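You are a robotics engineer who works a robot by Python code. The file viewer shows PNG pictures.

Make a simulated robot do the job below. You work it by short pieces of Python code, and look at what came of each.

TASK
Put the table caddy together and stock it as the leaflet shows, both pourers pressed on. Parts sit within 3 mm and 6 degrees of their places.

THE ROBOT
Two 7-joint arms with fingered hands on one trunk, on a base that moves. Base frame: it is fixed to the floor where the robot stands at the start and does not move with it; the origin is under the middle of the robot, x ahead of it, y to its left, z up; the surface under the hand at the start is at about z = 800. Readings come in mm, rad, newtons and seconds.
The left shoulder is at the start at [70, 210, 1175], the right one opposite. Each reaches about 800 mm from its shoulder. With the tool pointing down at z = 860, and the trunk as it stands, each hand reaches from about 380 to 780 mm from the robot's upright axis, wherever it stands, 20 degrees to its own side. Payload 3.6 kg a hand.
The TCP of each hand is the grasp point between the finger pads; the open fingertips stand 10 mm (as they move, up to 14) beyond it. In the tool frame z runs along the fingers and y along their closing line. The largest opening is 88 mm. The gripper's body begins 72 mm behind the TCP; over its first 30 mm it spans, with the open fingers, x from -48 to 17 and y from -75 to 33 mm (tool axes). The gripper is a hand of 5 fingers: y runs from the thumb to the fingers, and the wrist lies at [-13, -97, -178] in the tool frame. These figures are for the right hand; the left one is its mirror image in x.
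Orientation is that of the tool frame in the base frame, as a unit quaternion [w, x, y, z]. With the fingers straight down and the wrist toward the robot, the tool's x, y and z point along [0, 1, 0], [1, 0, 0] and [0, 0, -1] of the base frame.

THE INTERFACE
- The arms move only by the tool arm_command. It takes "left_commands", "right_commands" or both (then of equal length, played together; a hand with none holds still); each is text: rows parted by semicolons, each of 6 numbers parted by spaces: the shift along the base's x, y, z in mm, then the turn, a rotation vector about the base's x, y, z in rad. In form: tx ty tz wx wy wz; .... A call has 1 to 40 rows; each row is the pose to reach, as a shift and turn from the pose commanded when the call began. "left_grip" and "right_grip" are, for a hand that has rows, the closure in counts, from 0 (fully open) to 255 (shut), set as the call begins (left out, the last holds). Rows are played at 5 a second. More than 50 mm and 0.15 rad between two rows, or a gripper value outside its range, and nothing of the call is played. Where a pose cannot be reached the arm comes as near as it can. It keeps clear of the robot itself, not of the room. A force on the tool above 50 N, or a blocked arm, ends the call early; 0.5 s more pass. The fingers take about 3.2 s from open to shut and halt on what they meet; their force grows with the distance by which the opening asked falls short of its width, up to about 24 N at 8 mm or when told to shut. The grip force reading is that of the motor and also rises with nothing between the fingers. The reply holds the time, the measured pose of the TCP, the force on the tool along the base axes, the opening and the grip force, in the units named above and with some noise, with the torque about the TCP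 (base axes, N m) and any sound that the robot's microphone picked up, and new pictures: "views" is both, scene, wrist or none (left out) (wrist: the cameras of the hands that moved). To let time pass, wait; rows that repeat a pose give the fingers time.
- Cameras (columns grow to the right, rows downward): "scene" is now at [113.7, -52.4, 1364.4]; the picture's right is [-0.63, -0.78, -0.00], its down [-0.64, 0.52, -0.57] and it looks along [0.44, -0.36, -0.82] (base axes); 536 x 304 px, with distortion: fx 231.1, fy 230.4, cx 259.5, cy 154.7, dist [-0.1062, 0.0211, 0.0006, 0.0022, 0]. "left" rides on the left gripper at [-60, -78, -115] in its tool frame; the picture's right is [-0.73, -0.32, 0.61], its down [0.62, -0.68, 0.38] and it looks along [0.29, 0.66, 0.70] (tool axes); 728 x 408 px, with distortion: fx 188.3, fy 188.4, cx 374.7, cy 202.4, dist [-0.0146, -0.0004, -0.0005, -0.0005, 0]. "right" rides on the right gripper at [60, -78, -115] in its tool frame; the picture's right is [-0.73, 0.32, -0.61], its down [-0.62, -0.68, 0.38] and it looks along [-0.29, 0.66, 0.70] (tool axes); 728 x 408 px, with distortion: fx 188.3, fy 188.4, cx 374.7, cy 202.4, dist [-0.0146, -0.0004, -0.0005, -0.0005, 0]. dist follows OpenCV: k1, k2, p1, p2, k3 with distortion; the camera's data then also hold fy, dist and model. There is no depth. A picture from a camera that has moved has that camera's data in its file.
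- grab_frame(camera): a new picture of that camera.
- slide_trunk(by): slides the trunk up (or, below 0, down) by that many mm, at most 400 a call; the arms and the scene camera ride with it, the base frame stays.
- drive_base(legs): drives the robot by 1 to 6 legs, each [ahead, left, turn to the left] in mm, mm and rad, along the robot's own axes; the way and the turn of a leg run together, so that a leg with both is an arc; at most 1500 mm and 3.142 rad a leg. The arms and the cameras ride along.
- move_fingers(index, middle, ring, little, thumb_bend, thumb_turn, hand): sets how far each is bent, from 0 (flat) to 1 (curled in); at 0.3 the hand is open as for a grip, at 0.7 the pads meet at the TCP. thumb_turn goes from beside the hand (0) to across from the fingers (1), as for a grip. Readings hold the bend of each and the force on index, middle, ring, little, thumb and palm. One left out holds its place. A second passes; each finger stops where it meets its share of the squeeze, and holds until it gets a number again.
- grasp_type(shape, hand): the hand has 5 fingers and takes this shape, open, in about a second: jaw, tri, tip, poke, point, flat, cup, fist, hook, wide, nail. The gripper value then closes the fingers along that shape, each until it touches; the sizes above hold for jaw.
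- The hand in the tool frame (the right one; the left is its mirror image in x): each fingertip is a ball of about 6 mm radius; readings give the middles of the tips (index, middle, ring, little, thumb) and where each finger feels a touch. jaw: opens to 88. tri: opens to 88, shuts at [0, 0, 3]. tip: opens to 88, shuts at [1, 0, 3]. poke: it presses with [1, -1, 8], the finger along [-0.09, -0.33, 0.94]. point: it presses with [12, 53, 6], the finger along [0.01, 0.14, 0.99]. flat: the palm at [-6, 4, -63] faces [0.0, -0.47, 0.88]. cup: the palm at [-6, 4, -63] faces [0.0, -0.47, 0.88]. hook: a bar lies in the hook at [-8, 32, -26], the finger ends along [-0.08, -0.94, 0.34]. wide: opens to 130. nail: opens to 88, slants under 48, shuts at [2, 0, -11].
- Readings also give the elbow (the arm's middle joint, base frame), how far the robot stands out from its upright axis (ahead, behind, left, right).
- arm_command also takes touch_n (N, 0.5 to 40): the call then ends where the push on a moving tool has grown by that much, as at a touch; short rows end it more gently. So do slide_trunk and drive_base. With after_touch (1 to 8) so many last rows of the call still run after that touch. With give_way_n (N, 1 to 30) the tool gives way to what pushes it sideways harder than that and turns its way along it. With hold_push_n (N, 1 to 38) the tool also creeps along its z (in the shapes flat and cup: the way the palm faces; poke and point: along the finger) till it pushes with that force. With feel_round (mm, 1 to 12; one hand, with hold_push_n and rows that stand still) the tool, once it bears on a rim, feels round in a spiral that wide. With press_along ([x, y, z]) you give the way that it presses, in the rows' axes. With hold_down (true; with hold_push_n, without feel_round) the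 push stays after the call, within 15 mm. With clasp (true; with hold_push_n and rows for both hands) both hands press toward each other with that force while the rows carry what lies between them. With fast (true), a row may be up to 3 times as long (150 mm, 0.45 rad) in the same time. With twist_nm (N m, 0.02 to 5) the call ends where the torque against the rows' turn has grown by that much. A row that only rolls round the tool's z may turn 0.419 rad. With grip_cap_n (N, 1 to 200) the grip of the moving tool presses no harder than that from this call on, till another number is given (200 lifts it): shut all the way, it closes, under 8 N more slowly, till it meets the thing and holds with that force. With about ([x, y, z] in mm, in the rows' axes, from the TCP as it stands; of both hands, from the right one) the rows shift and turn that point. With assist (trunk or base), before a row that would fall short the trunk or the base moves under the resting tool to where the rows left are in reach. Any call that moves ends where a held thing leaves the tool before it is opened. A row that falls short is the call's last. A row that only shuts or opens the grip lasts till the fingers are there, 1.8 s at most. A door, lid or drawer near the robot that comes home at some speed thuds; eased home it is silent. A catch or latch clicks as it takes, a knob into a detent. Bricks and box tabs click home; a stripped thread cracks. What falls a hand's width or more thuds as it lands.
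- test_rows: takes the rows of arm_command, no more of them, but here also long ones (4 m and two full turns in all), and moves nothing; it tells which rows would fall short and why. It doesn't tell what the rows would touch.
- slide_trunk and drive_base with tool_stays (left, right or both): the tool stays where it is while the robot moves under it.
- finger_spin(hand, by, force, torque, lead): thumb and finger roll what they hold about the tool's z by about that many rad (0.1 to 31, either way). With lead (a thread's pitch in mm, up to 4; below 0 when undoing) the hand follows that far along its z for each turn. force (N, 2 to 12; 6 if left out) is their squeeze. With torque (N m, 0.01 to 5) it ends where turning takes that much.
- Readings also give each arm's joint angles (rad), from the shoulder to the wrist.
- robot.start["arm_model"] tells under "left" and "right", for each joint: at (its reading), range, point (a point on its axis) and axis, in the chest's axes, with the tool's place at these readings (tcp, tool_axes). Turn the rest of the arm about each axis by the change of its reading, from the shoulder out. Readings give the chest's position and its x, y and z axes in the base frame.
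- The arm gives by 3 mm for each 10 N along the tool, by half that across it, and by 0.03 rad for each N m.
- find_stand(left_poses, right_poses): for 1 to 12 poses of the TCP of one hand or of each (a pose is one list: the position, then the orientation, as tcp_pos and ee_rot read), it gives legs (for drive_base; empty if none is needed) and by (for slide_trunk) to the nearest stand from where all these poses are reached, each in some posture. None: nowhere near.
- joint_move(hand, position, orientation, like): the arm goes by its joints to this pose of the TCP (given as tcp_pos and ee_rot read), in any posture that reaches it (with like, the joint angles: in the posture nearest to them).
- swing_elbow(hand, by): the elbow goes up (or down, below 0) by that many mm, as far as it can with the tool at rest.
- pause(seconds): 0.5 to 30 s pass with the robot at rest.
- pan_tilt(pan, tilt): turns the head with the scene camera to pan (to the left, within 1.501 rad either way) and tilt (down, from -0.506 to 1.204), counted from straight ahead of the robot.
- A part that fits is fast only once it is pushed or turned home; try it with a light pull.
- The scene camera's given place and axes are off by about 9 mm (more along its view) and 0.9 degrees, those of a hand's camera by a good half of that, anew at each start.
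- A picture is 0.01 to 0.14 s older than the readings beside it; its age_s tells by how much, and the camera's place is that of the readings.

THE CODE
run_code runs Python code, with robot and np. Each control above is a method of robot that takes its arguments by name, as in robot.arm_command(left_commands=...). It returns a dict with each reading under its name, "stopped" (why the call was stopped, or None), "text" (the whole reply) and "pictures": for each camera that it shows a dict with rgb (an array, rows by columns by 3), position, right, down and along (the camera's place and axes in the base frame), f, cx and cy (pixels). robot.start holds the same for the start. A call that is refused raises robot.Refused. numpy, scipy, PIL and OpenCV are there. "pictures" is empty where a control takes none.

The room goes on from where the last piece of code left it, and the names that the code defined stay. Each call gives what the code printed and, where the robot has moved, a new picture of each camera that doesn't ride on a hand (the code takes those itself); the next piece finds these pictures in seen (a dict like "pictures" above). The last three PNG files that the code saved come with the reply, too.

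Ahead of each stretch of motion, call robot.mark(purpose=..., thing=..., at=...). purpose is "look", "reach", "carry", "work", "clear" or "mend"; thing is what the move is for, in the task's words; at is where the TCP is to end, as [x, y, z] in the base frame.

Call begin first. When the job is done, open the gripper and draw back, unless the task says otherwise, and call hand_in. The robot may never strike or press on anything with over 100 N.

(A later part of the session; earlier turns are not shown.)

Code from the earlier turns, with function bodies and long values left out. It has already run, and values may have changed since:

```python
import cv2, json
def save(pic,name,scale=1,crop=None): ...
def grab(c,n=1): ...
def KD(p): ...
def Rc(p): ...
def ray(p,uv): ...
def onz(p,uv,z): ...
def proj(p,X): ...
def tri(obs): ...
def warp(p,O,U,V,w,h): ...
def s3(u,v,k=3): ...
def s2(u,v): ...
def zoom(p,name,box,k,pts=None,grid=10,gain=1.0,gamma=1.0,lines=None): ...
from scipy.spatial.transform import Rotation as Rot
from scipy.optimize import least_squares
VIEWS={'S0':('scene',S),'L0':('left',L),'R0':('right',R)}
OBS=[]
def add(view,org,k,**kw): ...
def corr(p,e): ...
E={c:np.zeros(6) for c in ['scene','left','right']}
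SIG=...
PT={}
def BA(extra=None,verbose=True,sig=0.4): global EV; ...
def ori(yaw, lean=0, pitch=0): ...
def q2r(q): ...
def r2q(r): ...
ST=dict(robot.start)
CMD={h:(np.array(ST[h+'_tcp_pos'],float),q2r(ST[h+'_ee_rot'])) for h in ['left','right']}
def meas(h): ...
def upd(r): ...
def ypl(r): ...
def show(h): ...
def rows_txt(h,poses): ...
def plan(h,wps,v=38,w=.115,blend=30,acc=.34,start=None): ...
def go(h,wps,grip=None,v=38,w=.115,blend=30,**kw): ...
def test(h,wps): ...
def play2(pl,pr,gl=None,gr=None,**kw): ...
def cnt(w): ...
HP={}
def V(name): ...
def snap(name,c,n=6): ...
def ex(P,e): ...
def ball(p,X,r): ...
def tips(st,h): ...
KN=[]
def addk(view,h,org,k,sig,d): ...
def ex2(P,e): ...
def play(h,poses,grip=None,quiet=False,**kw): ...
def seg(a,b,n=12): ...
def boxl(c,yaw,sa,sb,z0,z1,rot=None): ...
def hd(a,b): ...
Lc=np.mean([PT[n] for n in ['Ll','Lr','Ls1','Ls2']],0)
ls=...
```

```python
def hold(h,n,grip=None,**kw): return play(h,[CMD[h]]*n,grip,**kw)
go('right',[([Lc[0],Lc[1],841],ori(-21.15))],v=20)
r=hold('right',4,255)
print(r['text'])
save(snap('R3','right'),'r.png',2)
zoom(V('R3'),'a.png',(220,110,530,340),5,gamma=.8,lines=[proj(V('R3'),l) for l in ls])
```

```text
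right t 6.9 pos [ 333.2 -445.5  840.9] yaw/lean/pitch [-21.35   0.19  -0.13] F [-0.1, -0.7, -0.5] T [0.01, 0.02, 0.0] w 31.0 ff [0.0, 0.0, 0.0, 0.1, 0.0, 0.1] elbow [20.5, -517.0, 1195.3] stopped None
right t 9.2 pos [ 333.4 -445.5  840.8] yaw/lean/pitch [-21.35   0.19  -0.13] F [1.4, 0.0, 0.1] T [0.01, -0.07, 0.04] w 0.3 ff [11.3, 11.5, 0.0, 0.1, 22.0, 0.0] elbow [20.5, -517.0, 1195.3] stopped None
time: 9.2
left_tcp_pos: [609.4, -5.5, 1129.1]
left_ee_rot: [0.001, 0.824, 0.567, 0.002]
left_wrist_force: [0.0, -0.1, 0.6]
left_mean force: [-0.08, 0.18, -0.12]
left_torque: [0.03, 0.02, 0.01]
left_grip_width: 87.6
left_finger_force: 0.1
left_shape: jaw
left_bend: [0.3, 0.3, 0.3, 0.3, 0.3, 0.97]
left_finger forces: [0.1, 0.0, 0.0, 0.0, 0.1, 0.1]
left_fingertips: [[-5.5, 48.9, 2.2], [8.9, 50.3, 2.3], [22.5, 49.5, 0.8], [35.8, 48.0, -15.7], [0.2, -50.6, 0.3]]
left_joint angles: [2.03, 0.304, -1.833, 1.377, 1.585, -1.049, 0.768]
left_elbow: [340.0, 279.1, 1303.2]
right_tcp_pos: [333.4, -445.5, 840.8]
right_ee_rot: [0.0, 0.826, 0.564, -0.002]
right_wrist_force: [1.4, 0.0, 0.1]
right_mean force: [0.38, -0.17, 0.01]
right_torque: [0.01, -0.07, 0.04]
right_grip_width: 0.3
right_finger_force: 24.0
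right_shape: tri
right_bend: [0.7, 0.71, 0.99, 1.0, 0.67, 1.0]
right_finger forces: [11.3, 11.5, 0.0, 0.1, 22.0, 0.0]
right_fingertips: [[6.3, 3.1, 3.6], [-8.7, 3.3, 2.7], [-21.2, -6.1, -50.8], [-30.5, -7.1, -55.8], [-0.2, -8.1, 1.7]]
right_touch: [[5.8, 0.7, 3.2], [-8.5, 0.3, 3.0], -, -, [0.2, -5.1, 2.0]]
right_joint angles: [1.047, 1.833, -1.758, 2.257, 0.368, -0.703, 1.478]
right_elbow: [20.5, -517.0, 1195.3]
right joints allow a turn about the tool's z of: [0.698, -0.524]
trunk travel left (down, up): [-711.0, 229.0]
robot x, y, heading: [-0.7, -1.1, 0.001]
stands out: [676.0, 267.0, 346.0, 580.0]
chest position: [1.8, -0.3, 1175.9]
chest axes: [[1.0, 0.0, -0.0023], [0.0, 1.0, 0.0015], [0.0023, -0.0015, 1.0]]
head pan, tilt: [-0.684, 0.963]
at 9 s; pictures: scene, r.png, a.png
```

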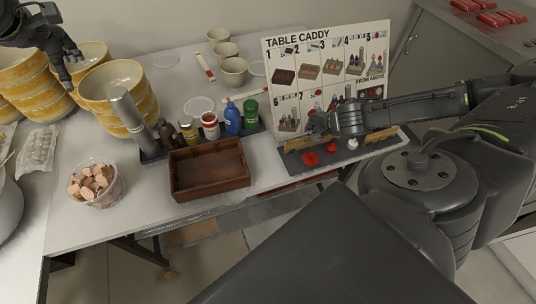

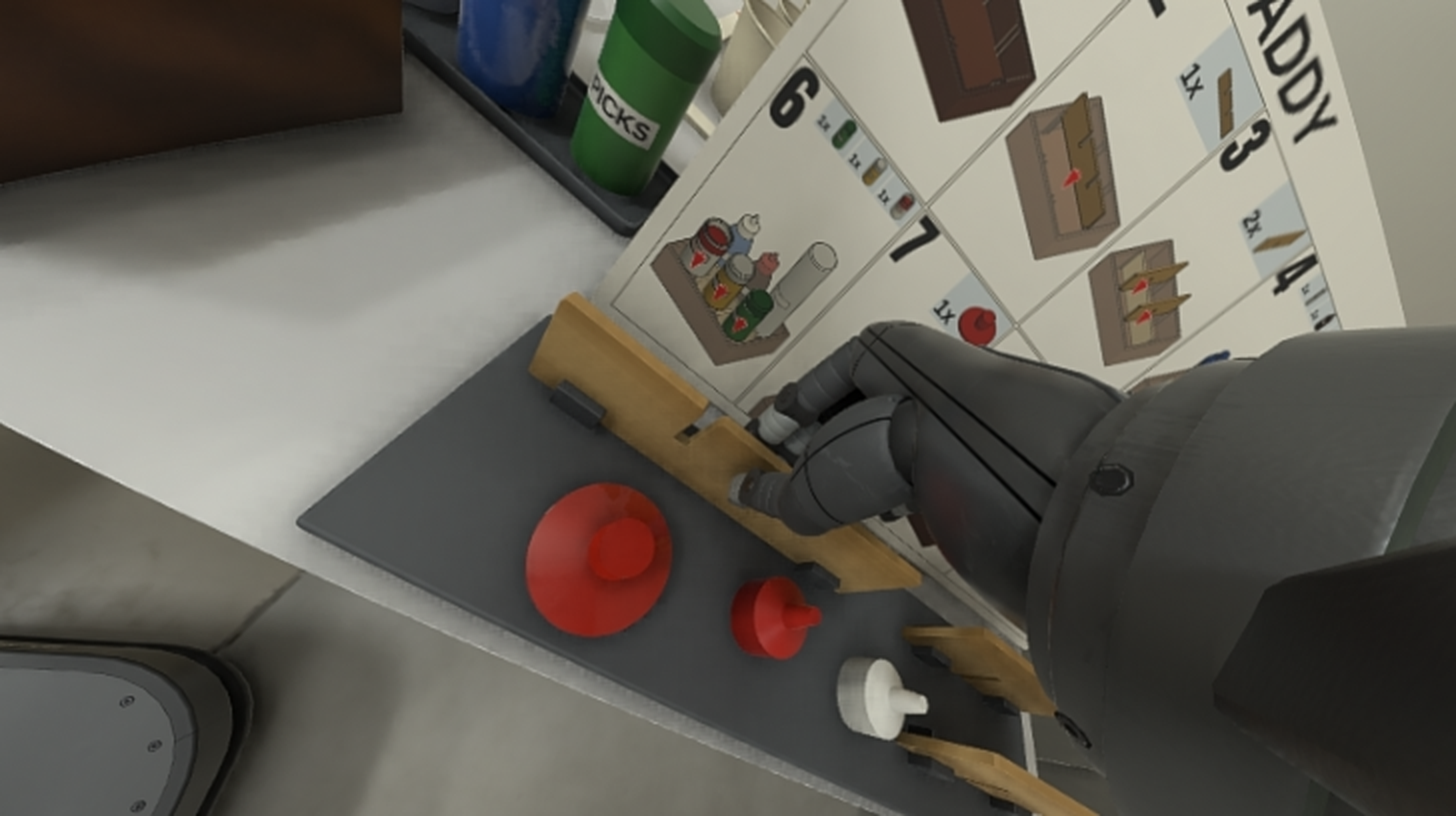

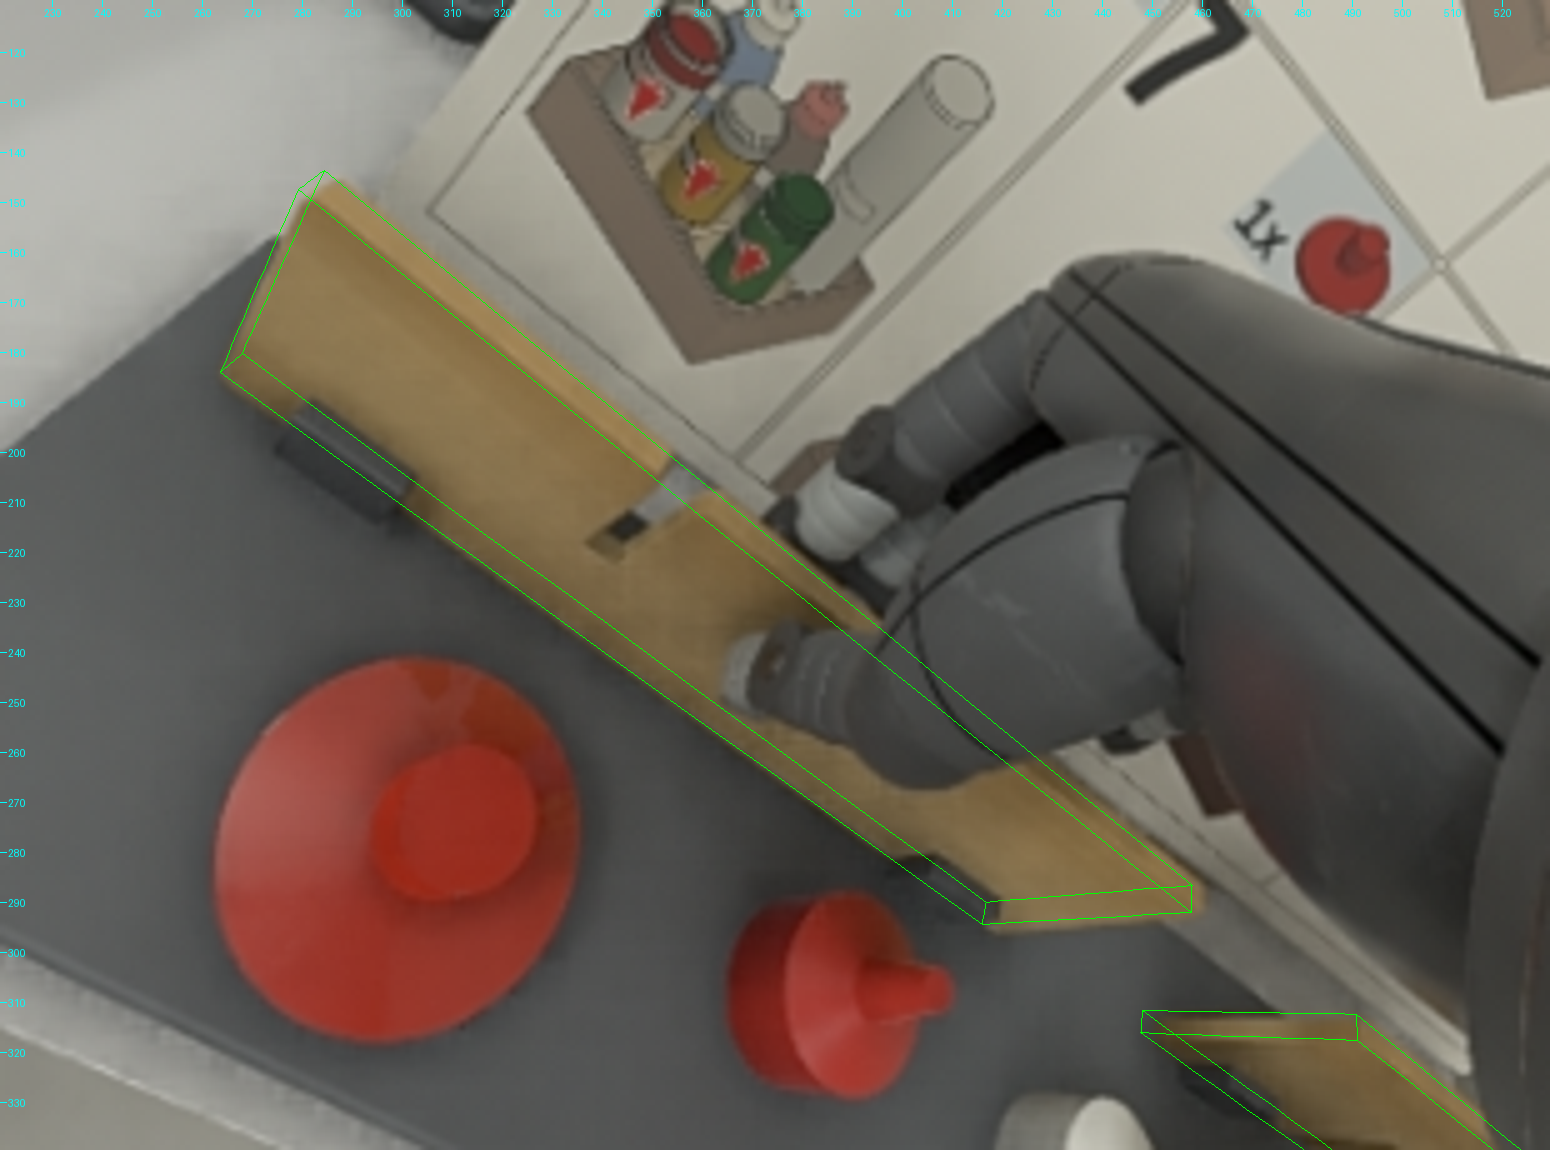

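```python
def axes(yaw):
    a=np.array([np.cos(np.radians(yaw)),np.sin(np.radians(yaw)),0]); return a,np.array([-a[1],a[0],0])
Tc=np.mean([PT[n] for n in ['ribLf','ribLn','ribRf','ribRn']],0); Tc2=np.mean([PT[n] for n in ['FL','FR','NL','NR']],0)
d=PT['ribRf']+PT['ribRn']-PT['ribLf']-PT['ribLn']; Ty=np.degrees(np.arctan2(d[1],d[0]))+90
print(Tc,Tc2,Ty,hd('FL','FR'),hd('NL','NR'))
Z=np.array([0,0,1.])
def at(p,z): return np.array([p[0],p[1],z],float)
off=np.array([-1.8,-1.0,0])
tgt=Tc-ori(Ty).apply(off)
robot.mark(purpose='carry',thing='long divider',at=list(map(float,at(tgt,843))))
p=CMD['right'][0]
r=go('right',[(at(p,912),ori(-21.2)),(at(tgt,916)-30*axes(Ty)[1],ori(Ty)),(at(tgt,901),ori(Ty))],blend=25)
print(ST['right_fingertips'],ST.get('right_touch'))
save(snap('R4','right'),'r.png',2); snap('L4','left'); snap('S4','scene')
zoom(V('R4'),'a.png',(150,90,530,390),4,gamma=.7)
zoom(V('L4'),'b.png',(520,160,728,400),5,gamma=.7)
```

```text
[ 446.48 -151.62  856.02] [ 446.12 -151.7   855.94] -23.137319234363474 (np.float64(-22.8656769772831), np.float64(201.72793243719715)) (np.float64(-22.991333780747624), np.float64(200.90237807686603))
right t 12.9 pos [ 446.  -149.7  901.5] yaw/lean/pitch [-22.84  -0.1    0.48] F [0.2, -0.5, 0.2] T [-0.03, 0.01, 0.01] w 0.3 ff [12.1, 11.6, 0.0, 0.0, 23.6, 0.0] elbow [326.1, -367.2, 1240.5] stopped None
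[[7.5, 2.7, 2.5], [-8.7, 3.3, 2.7], [-20.8, -4.0, -54.7], [-31.6, -5.3, -59.4], [-1.3, -8.6, 1.9]] [[6.5, 0.0, 3.1], [-8.0, 0.4, 2.6], None, None, [-0.4, -5.7, 2.0]]
at 13 s; pictures: scene, r.png, a.png, b.png
```

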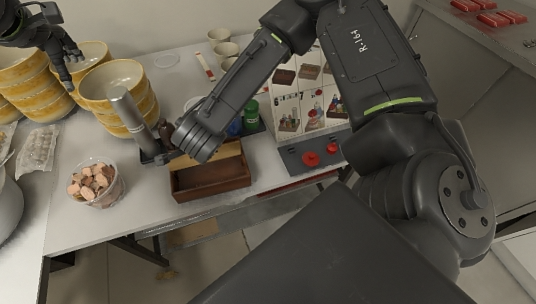

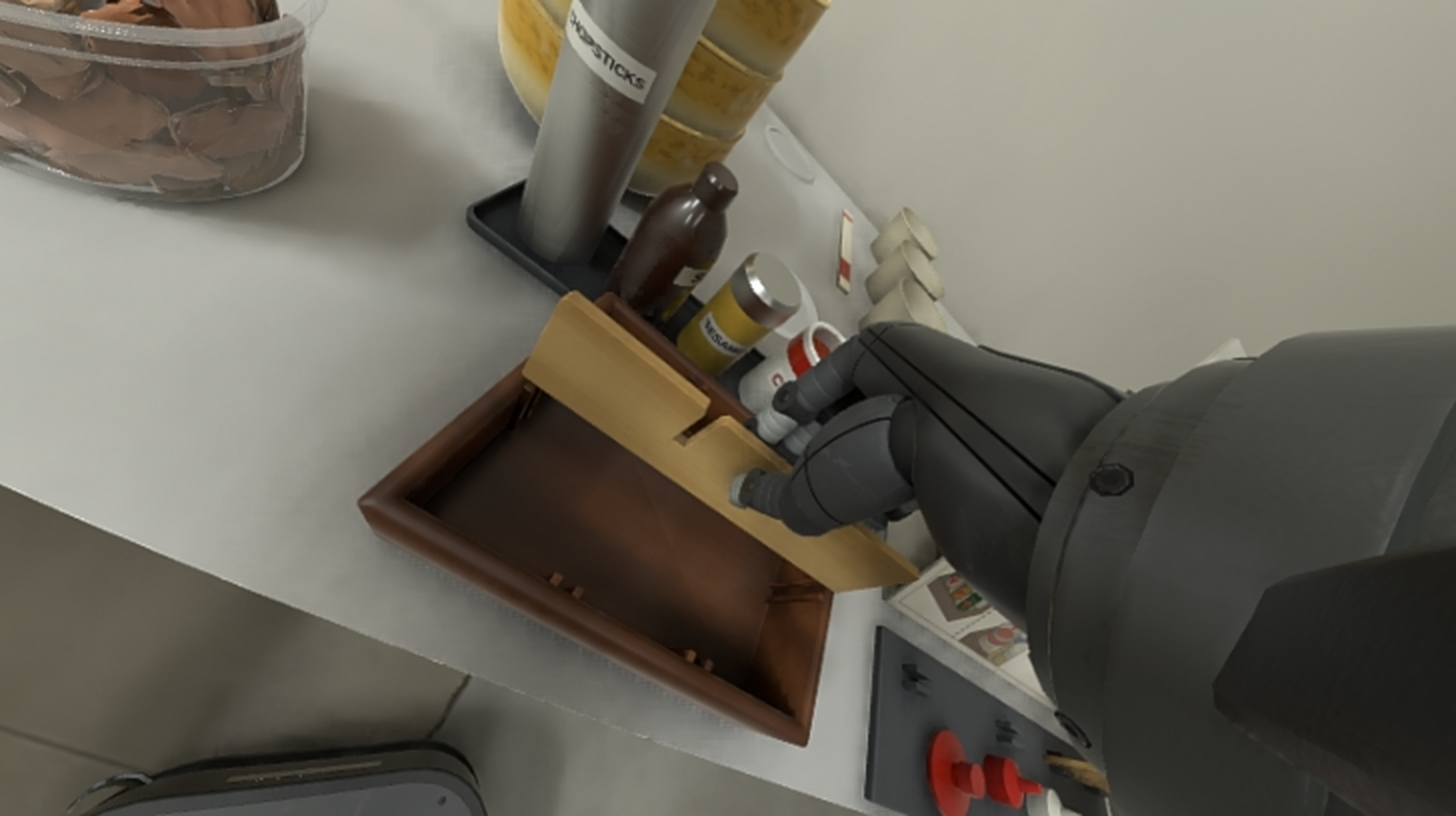

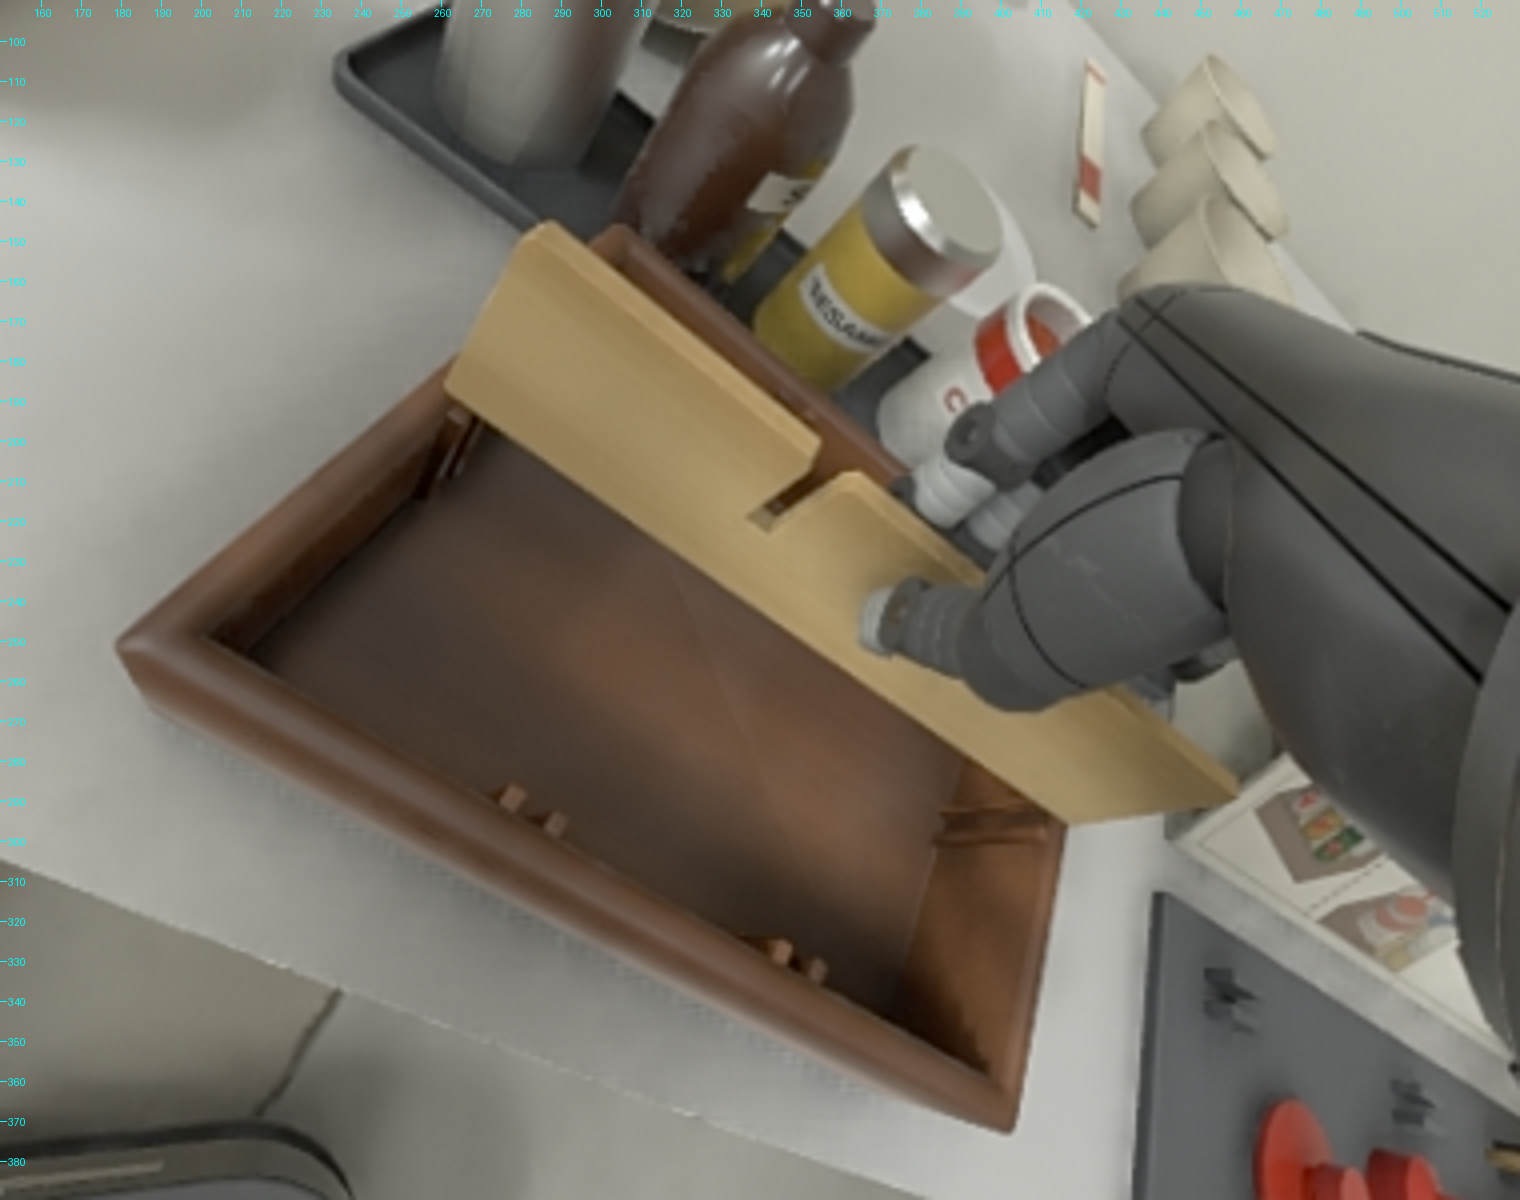

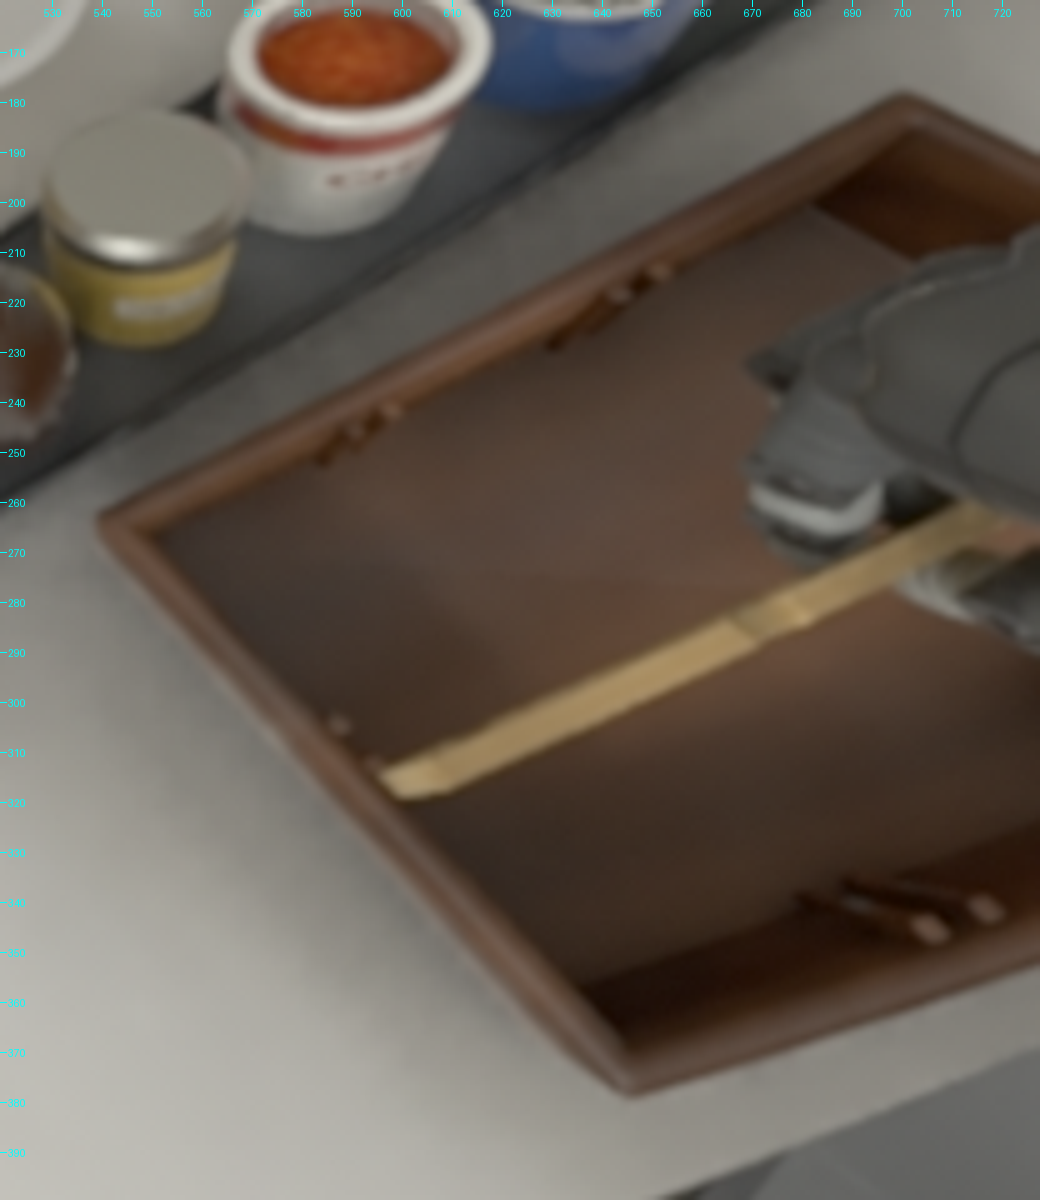

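```python
zoom(V('R4'),'a.png',(240,135,380,235),10,gamma=.6)
zoom(V('R4'),'b.png',(330,260,470,380),10,gamma=.6)
zoom(V('S4'),'c.png',(155,125,265,210),12,gamma=.6)
```

```text
at 13 s; pictures: a.png, b.png, c.png
```

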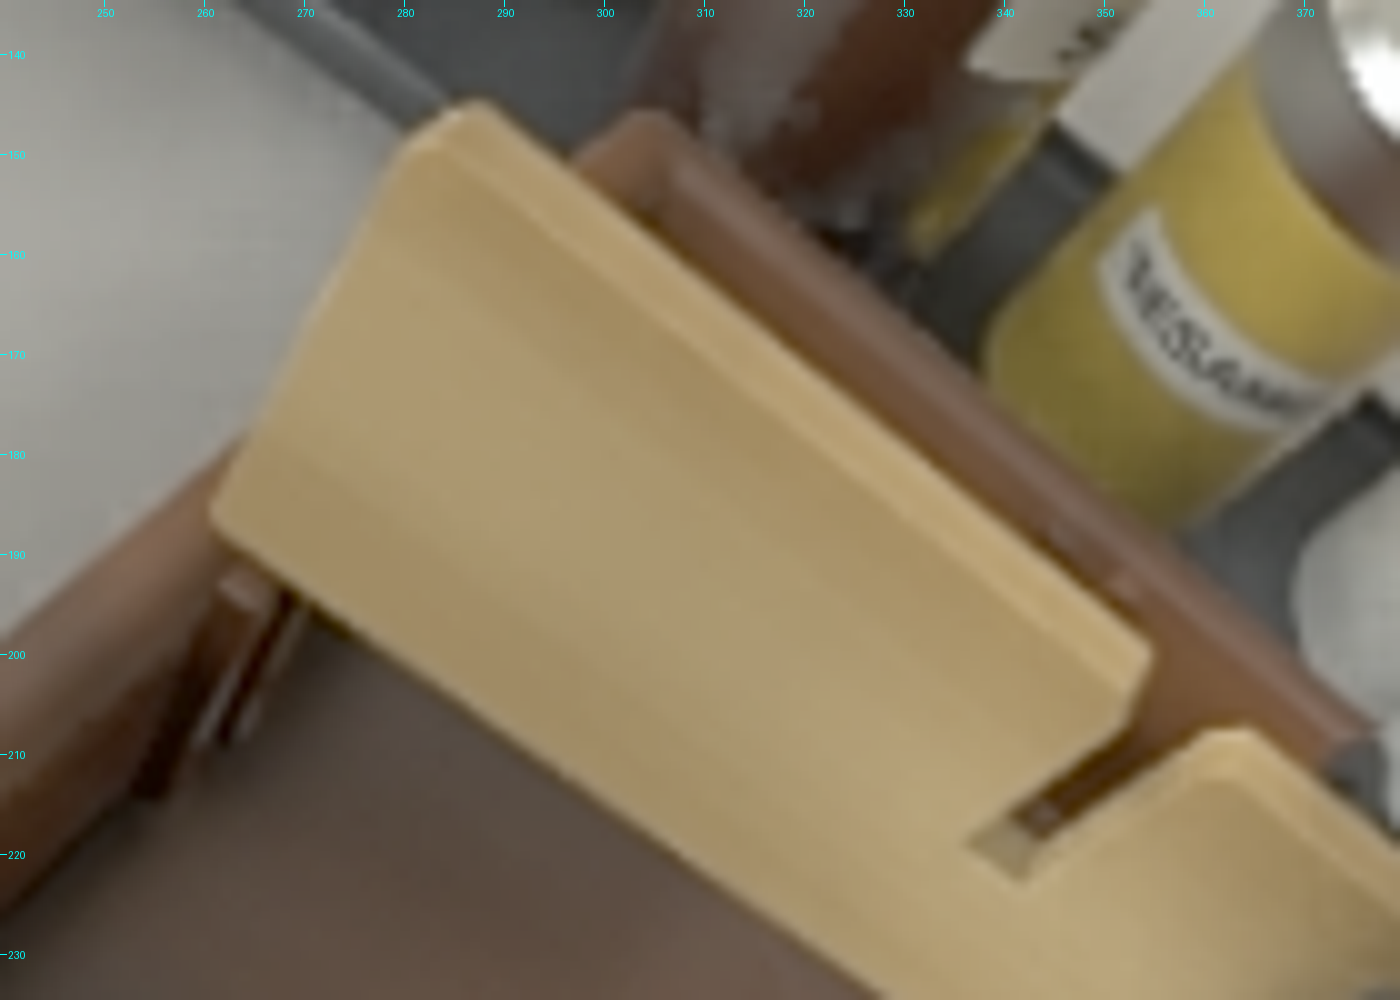

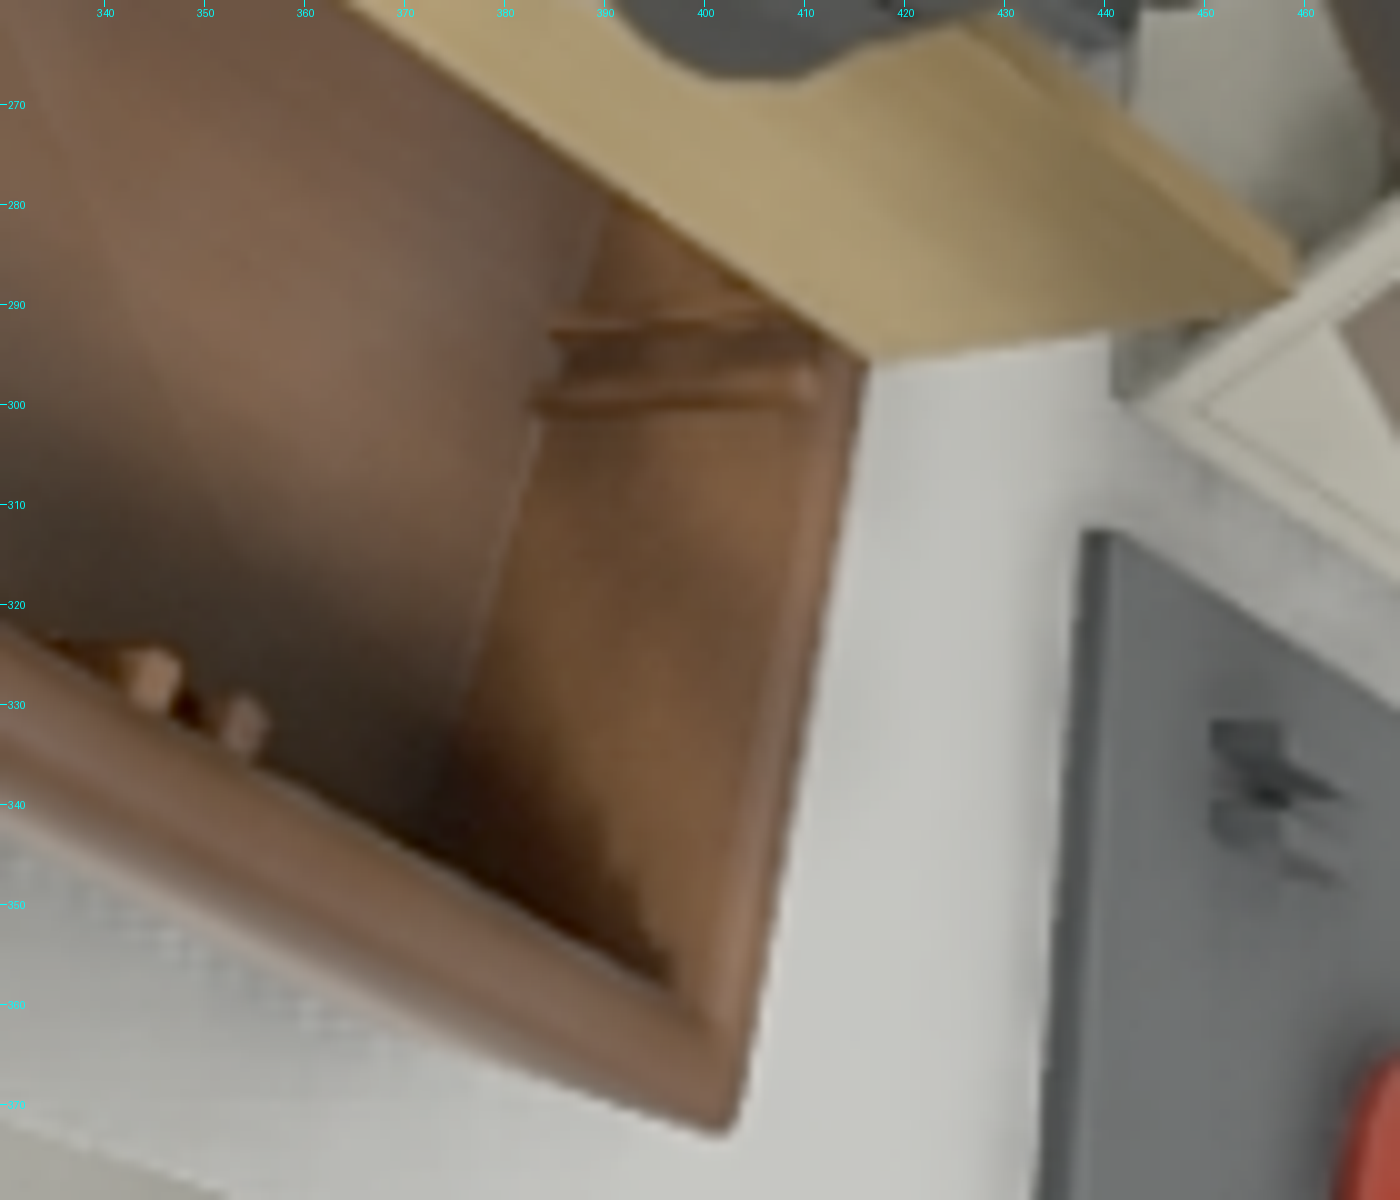

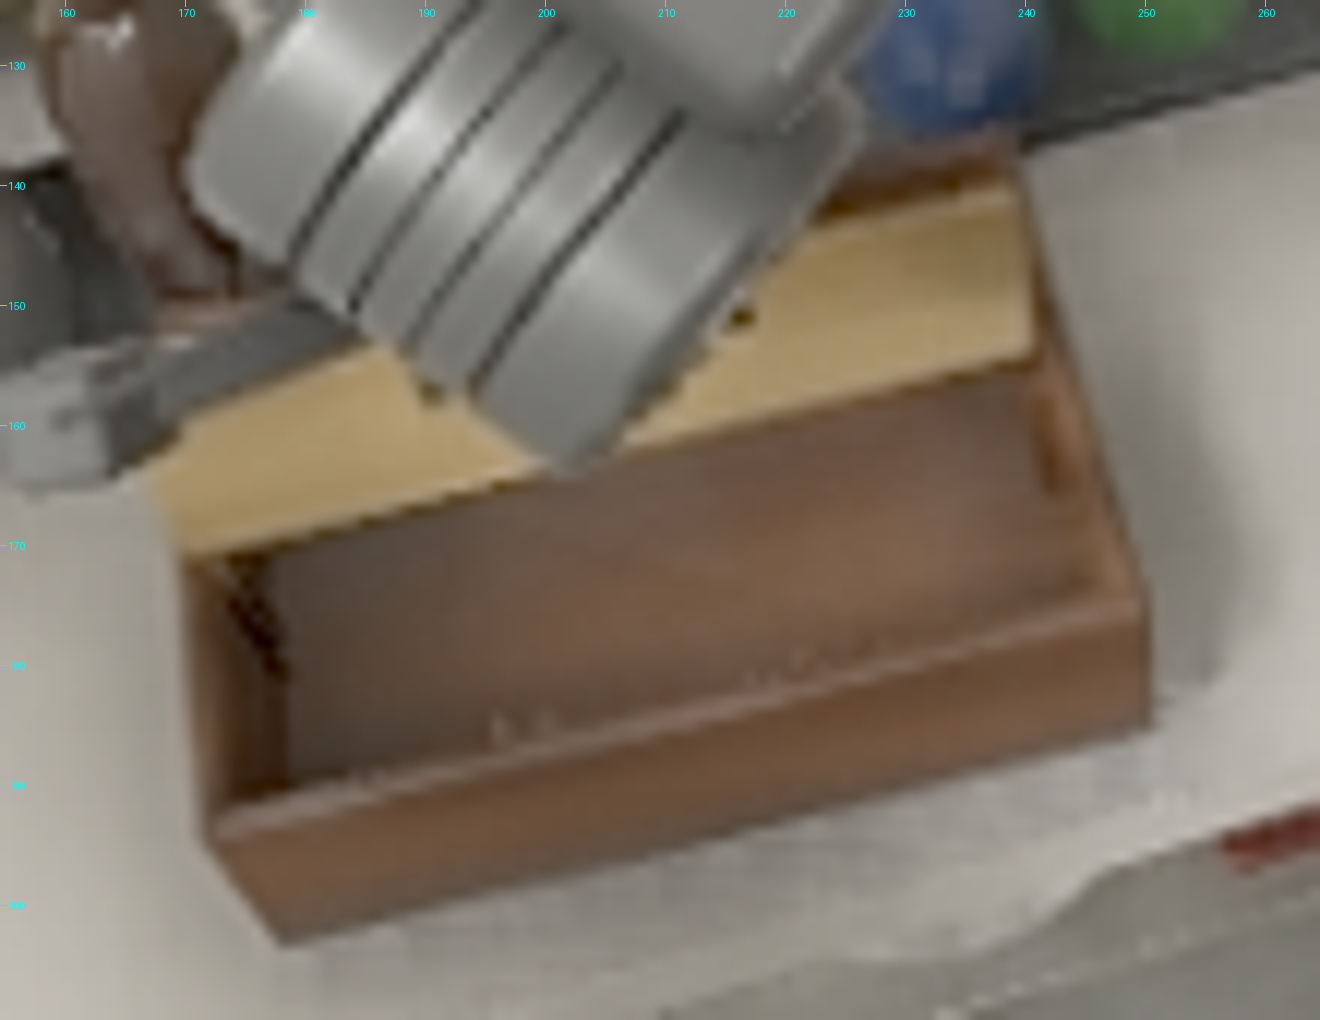

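```python
add('R4',(150,90),4,NL=(112,647),rn1=(513,799),rn2=(555,825),yellow=(955,206))
add('R4',(240,135),10,FL=(655,100),ribLn=(241,589))
add('R4',(330,260),10,NR=(733,1142),rn3=(154,682),rn4=(245,730),ribRn=(806,387),matFL=(1112,530))
add('R4',(0,0),2,brown=(722,178))
def ex3(P,e):
    st=HP['R3']; Lm=np.mean([P[n] for n in ['Ll','Lr','Ls1','Ls2']],0)
    y=q2r(st['right_ee_rot']).inv().apply(Lm-np.array(st['right_tcp_pos']))[1]
    return np.r_[ex2(P,e),(y+2.3)/.8]
BA(ex3,verbose=False)
for c in E: print(c,E[c][:3],np.degrees(E[c][3:]))
def traypose():
    global Tc,Ty,Ta,Tb
    Tc=np.mean([PT[n] for n in ['rn1','rn2','rn3','rn4','ribLf','ribLn','ribRf','ribRn','rf1','rf2','rf3','rf4','FL','FR','NL','NR']],0)
    d=PT['ribRf']+PT['ribRn']-PT['ribLf']-PT['ribLn']+PT['FR']+PT['NR']-PT['FL']-PT['NL']; Ty=np.degrees(np.arctan2(d[1],d[0]))+90
    Ta,Tb=axes(Ty)
def intray(X): d=np.array(X)-Tc; return np.stack([d@Ta,d@Tb,d[...,2]],-1)
traypose(); print(Tc,Ty)
for n in ['rn1','rn2','rn3','rn4','ribLf','ribLn','ribRf','ribRn','rf1','rf2','rf3','rf4','FL','FR','NL','NR']: print(n,intray(PT[n]),{v:round(float(np.linalg.norm(proj(V(v),PT[n])-uv)),1) for v,m,uv in OBS if m==n})
def px(org,k,x,y): return np.array(((x+.5)/k-.5+org[0],(y+.5)/k-.5+org[1]))
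# static cameras: same pose as in the fitted views, up to a small image shift
def shift(a,b,box):
    f=lambda v:np.asarray(VIEWS[v][1]['rgb'],np.float32).mean(2)[box[1]:box[3],box[0]:box[2]]
    w=np.eye(2,3,dtype=np.float32); cv2.findTransformECC(f(a),f(b),w,cv2.MOTION_TRANSLATION,(3,100,1e-6),None,1); return w[:,2]
sL=shift('L1','L4',(500,225,600,295)); sS=shift('S1','S4',(160,180,260,210)); print(sL,sS)
D=[(V('R4'),(-1,1,-1),px((240,135),10,205,520),.5),(V('R4'),(-1,1,0),px((240,135),10,410,135),1),(V('R4'),(1,1,0),px((240,135),10,472,92),.7),
(V('R4'),(-1,-1,-1),px((330,260),10,868,362),.5),(V('R4'),(-1,-1,0),px((330,260),10,1298,294),.5),(V('R4'),(1,-1,0),px((330,260),10,1294,243),.7),
(V('S0'),(-1,1,-1),px((155,125),12,182,560)-sS,.4),(V('S0'),(-1,-1,-1),px((155,125),12,1035,351)-sS,.4),(V('S0'),(-1,-1,0),px((155,125),12,1022,197)-sS,.6),
(V('L1'),(1,1,-1),px((520,160),5,379,773)-sL,.5),(V('L1'),(-1,1,-1),px((520,160),5,403,800)-sL,.5),(V('L1'),(1,1,0),px((520,160),5,425,757)-sL,1),(V('L1'),(-1,1,0),px((520,160),5,452,792)-sL,1),(V('L1'),(0,.345,0),px((520,160),5,770,617)-sL,1)]
def fitdiv(D,c0,yaw0,dims,sd=(.5,1.,1.5),plane=None):
    def M(x): return Rot.from_euler('z',yaw0,degrees=True)*Rot.from_rotvec(np.radians(x[3:6]))
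    def pt(x,m): return x[:3]+M(x).apply(np.array(m)*x[6:9]*[.5,.5,1])
    def f(x):
        r=[(proj(p,pt(x,m))-uv)/s for p,m,uv,s in D]+[(x[6:9]-dims)/sd]
        if plane is not None: r.append([M(x).inv().apply(plane-x[:3])[0]/.6])
        return np.concatenate(r)
    s=least_squares(f,np.r_[c0,0,0,0,dims]); print('res',s.fun.round(1)); print('x',s.x,'sd',np.sqrt(np.diag(np.linalg.inv(s.jac.T@s.jac))))
    return s.x[:3],M(s.x),s.x[6:9],(lambda m:pt(s.x,m))
p,r=meas('right')
dc,dR,dd,dp=fitdiv(D,at(Tc,916),Ty,np.array([5,185.5,50]),plane=p+r.apply([0,-2.7,2.5]))
for m in [(0,1,-1),(0,-1,-1),(0,1,0),(0,-1,0)]: print(m,intray(dp(m)))
```

```text
scene [  6.33  -1.3  -10.79] [-0.62  0.15 -0.09]
left [-1.43 -1.2  14.25] [-0.09  0.34  0.11]
right [-0.25  2.78 -6.47] [ 0.27 -0.37  0.1 ]
[ 446.11 -151.2   855.73] -23.05887226547425
rn1 [-59.81  36.63   0.12] {'R0': 0.1, 'L0': 0.3, 'L1': 0.2, 'R4': 0.2}
rn2 [-59.95  27.55   0.08] {'R0': 0.3, 'L0': 0.1, 'L1': 0.2, 'R4': 0.1}
rn3 [-59.9  -27.38  -0.03] {'R0': 0.1, 'L0': 0.1, 'R4': 0.1}
rn4 [-59.87 -37.05   0.07] {'R0': 0.1, 'L0': 0.5, 'R4': 0.3}
ribLf [ 5.06 91.85 -0.04] {'S0': 0.8, 'R0': 0.3, 'L0': 0.4, 'L1': 0.2}
ribLn [-4.57 92.19 -0.09] {'S0': 0.3, 'R0': 0.1, 'L0': 0.5, 'L1': 0.2, 'R4': 0.4}
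ribRf [  4.73 -91.82  -0.15] {'R1': 0.2, 'L0': 0.2, 'R2': 0.1}
ribRn [ -4.72 -91.55  -0.32] {'R1': 0.6, 'L0': 0.5, 'R2': 0.1, 'R4': 0.1}
rf1 [59.76 36.39  0.34] {'R1': 1.2, 'L1': 0.9}
rf2 [59.57 27.75  0.01] {'R1': 0.2, 'L1': 0.3}
rf3 [ 60.16 -27.39   0.04] {'R1': 0.4, 'L1': 0.6, 'L0': 0.8}
rf4 [ 60.07 -36.98   0.05] {'R1': 0.3, 'L1': 0.4, 'L0': 0.2}
FL [ 68.57 101.12   0.04] {'S0': 0.1, 'R0': 0.4, 'L0': 0.8, 'R1': 0.9, 'L1': 0.6, 'R4': 0.6}
FR [  69.03 -100.94   -0.23] {'S0': 0.8, 'R0': 0.2, 'L0': 0.2, 'R1': 1.0, 'L1': 0.3, 'R2': 0.6}
NL [-69.07 100.65   0.05] {'S0': 0.1, 'R0': 0.4, 'L0': 0.3, 'L1': 0.4, 'R4': 0.4}
NR [ -69.05 -101.01    0.06] {'S0': 1.0, 'R0': 0.8, 'L0': 0.2, 'R1': 0.2, 'R4': 0.3}
[-0.   -0.32] [0.49 0.08]
res [-0.5  0.9  0.9 -0.7 -0.3 -0.6  0.6 -0.1 -0.4  1.5 -0.2  0.5  1.  -0.4
 -1.6 -0.6 -1.   0.2  0.2  0.8  0.1 -0.6 -0.1  1.2  0.2 -0.4 -0.   0.3
  0.5  0.3 -0.1 -3. ]
x [ 446.17 -150.79  917.84    1.93    4.29    2.41    5.26  185.82   49.84] sd [0.22 0.42 0.39 0.21 0.4  0.16 0.29 0.63 0.54]
(0, 1, -1) [-7.65 94.77 15.71]
(0, -1, -1) [ -0.08 -90.78   9.18]
(0, 1, 0) [-3.89 93.18 65.38]
(0, -1, 0) [  3.69 -92.37  58.84]
at 13 s; pictures: none, as the robot has not moved
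```

```python
def divl(dp):
    out=[]
    for i in (-1,1):
        for j in (-1,1): out.append(seg(dp((i,j,0)),dp((i,j,-1))))
        for k in (0,-1):
            out.append(seg(dp((i,1,k)),dp((i,-1,k)))); out.append(seg(dp((1,i,k)),dp((-1,i,k))))
    return out
def trayl():
    o=boxl(Tc,Ty,138,202,Tc[2],Tc[2])+boxl(Tc,Ty,123.5,187.5,Tc[2],Tc[2])
    for a in (-4.7,4.7):
        for b in (-91.8,91.8): o+=boxl(Tc+a*Ta+b*Tb,Ty,3,4,Tc[2],Tc[2])
    for a in (-59.9,59.9):
        for b in (-36.8,-27.4,27.4,36.8): o+=boxl(Tc+a*Ta+b*Tb,Ty,4,3,Tc[2],Tc[2])
    return o
ls=divl(dp)+trayl()
zoom(V('R4'),'a.png',(170,130,470,380),5,gamma=.7,lines=[proj(V('R4'),l) for l in ls])
zoom(V('L4'),'b.png',(560,230,728,350),9,gamma=.7,lines=[proj(V('L1'),l)+sL for l in ls])
zoom(V('S4'),'c.png',(155,125,265,210),12,gamma=.6,lines=[proj(V('S0'),l)+sS for l in ls])
```

```text
at 13 s; pictures: a.png, b.png, c.png
```

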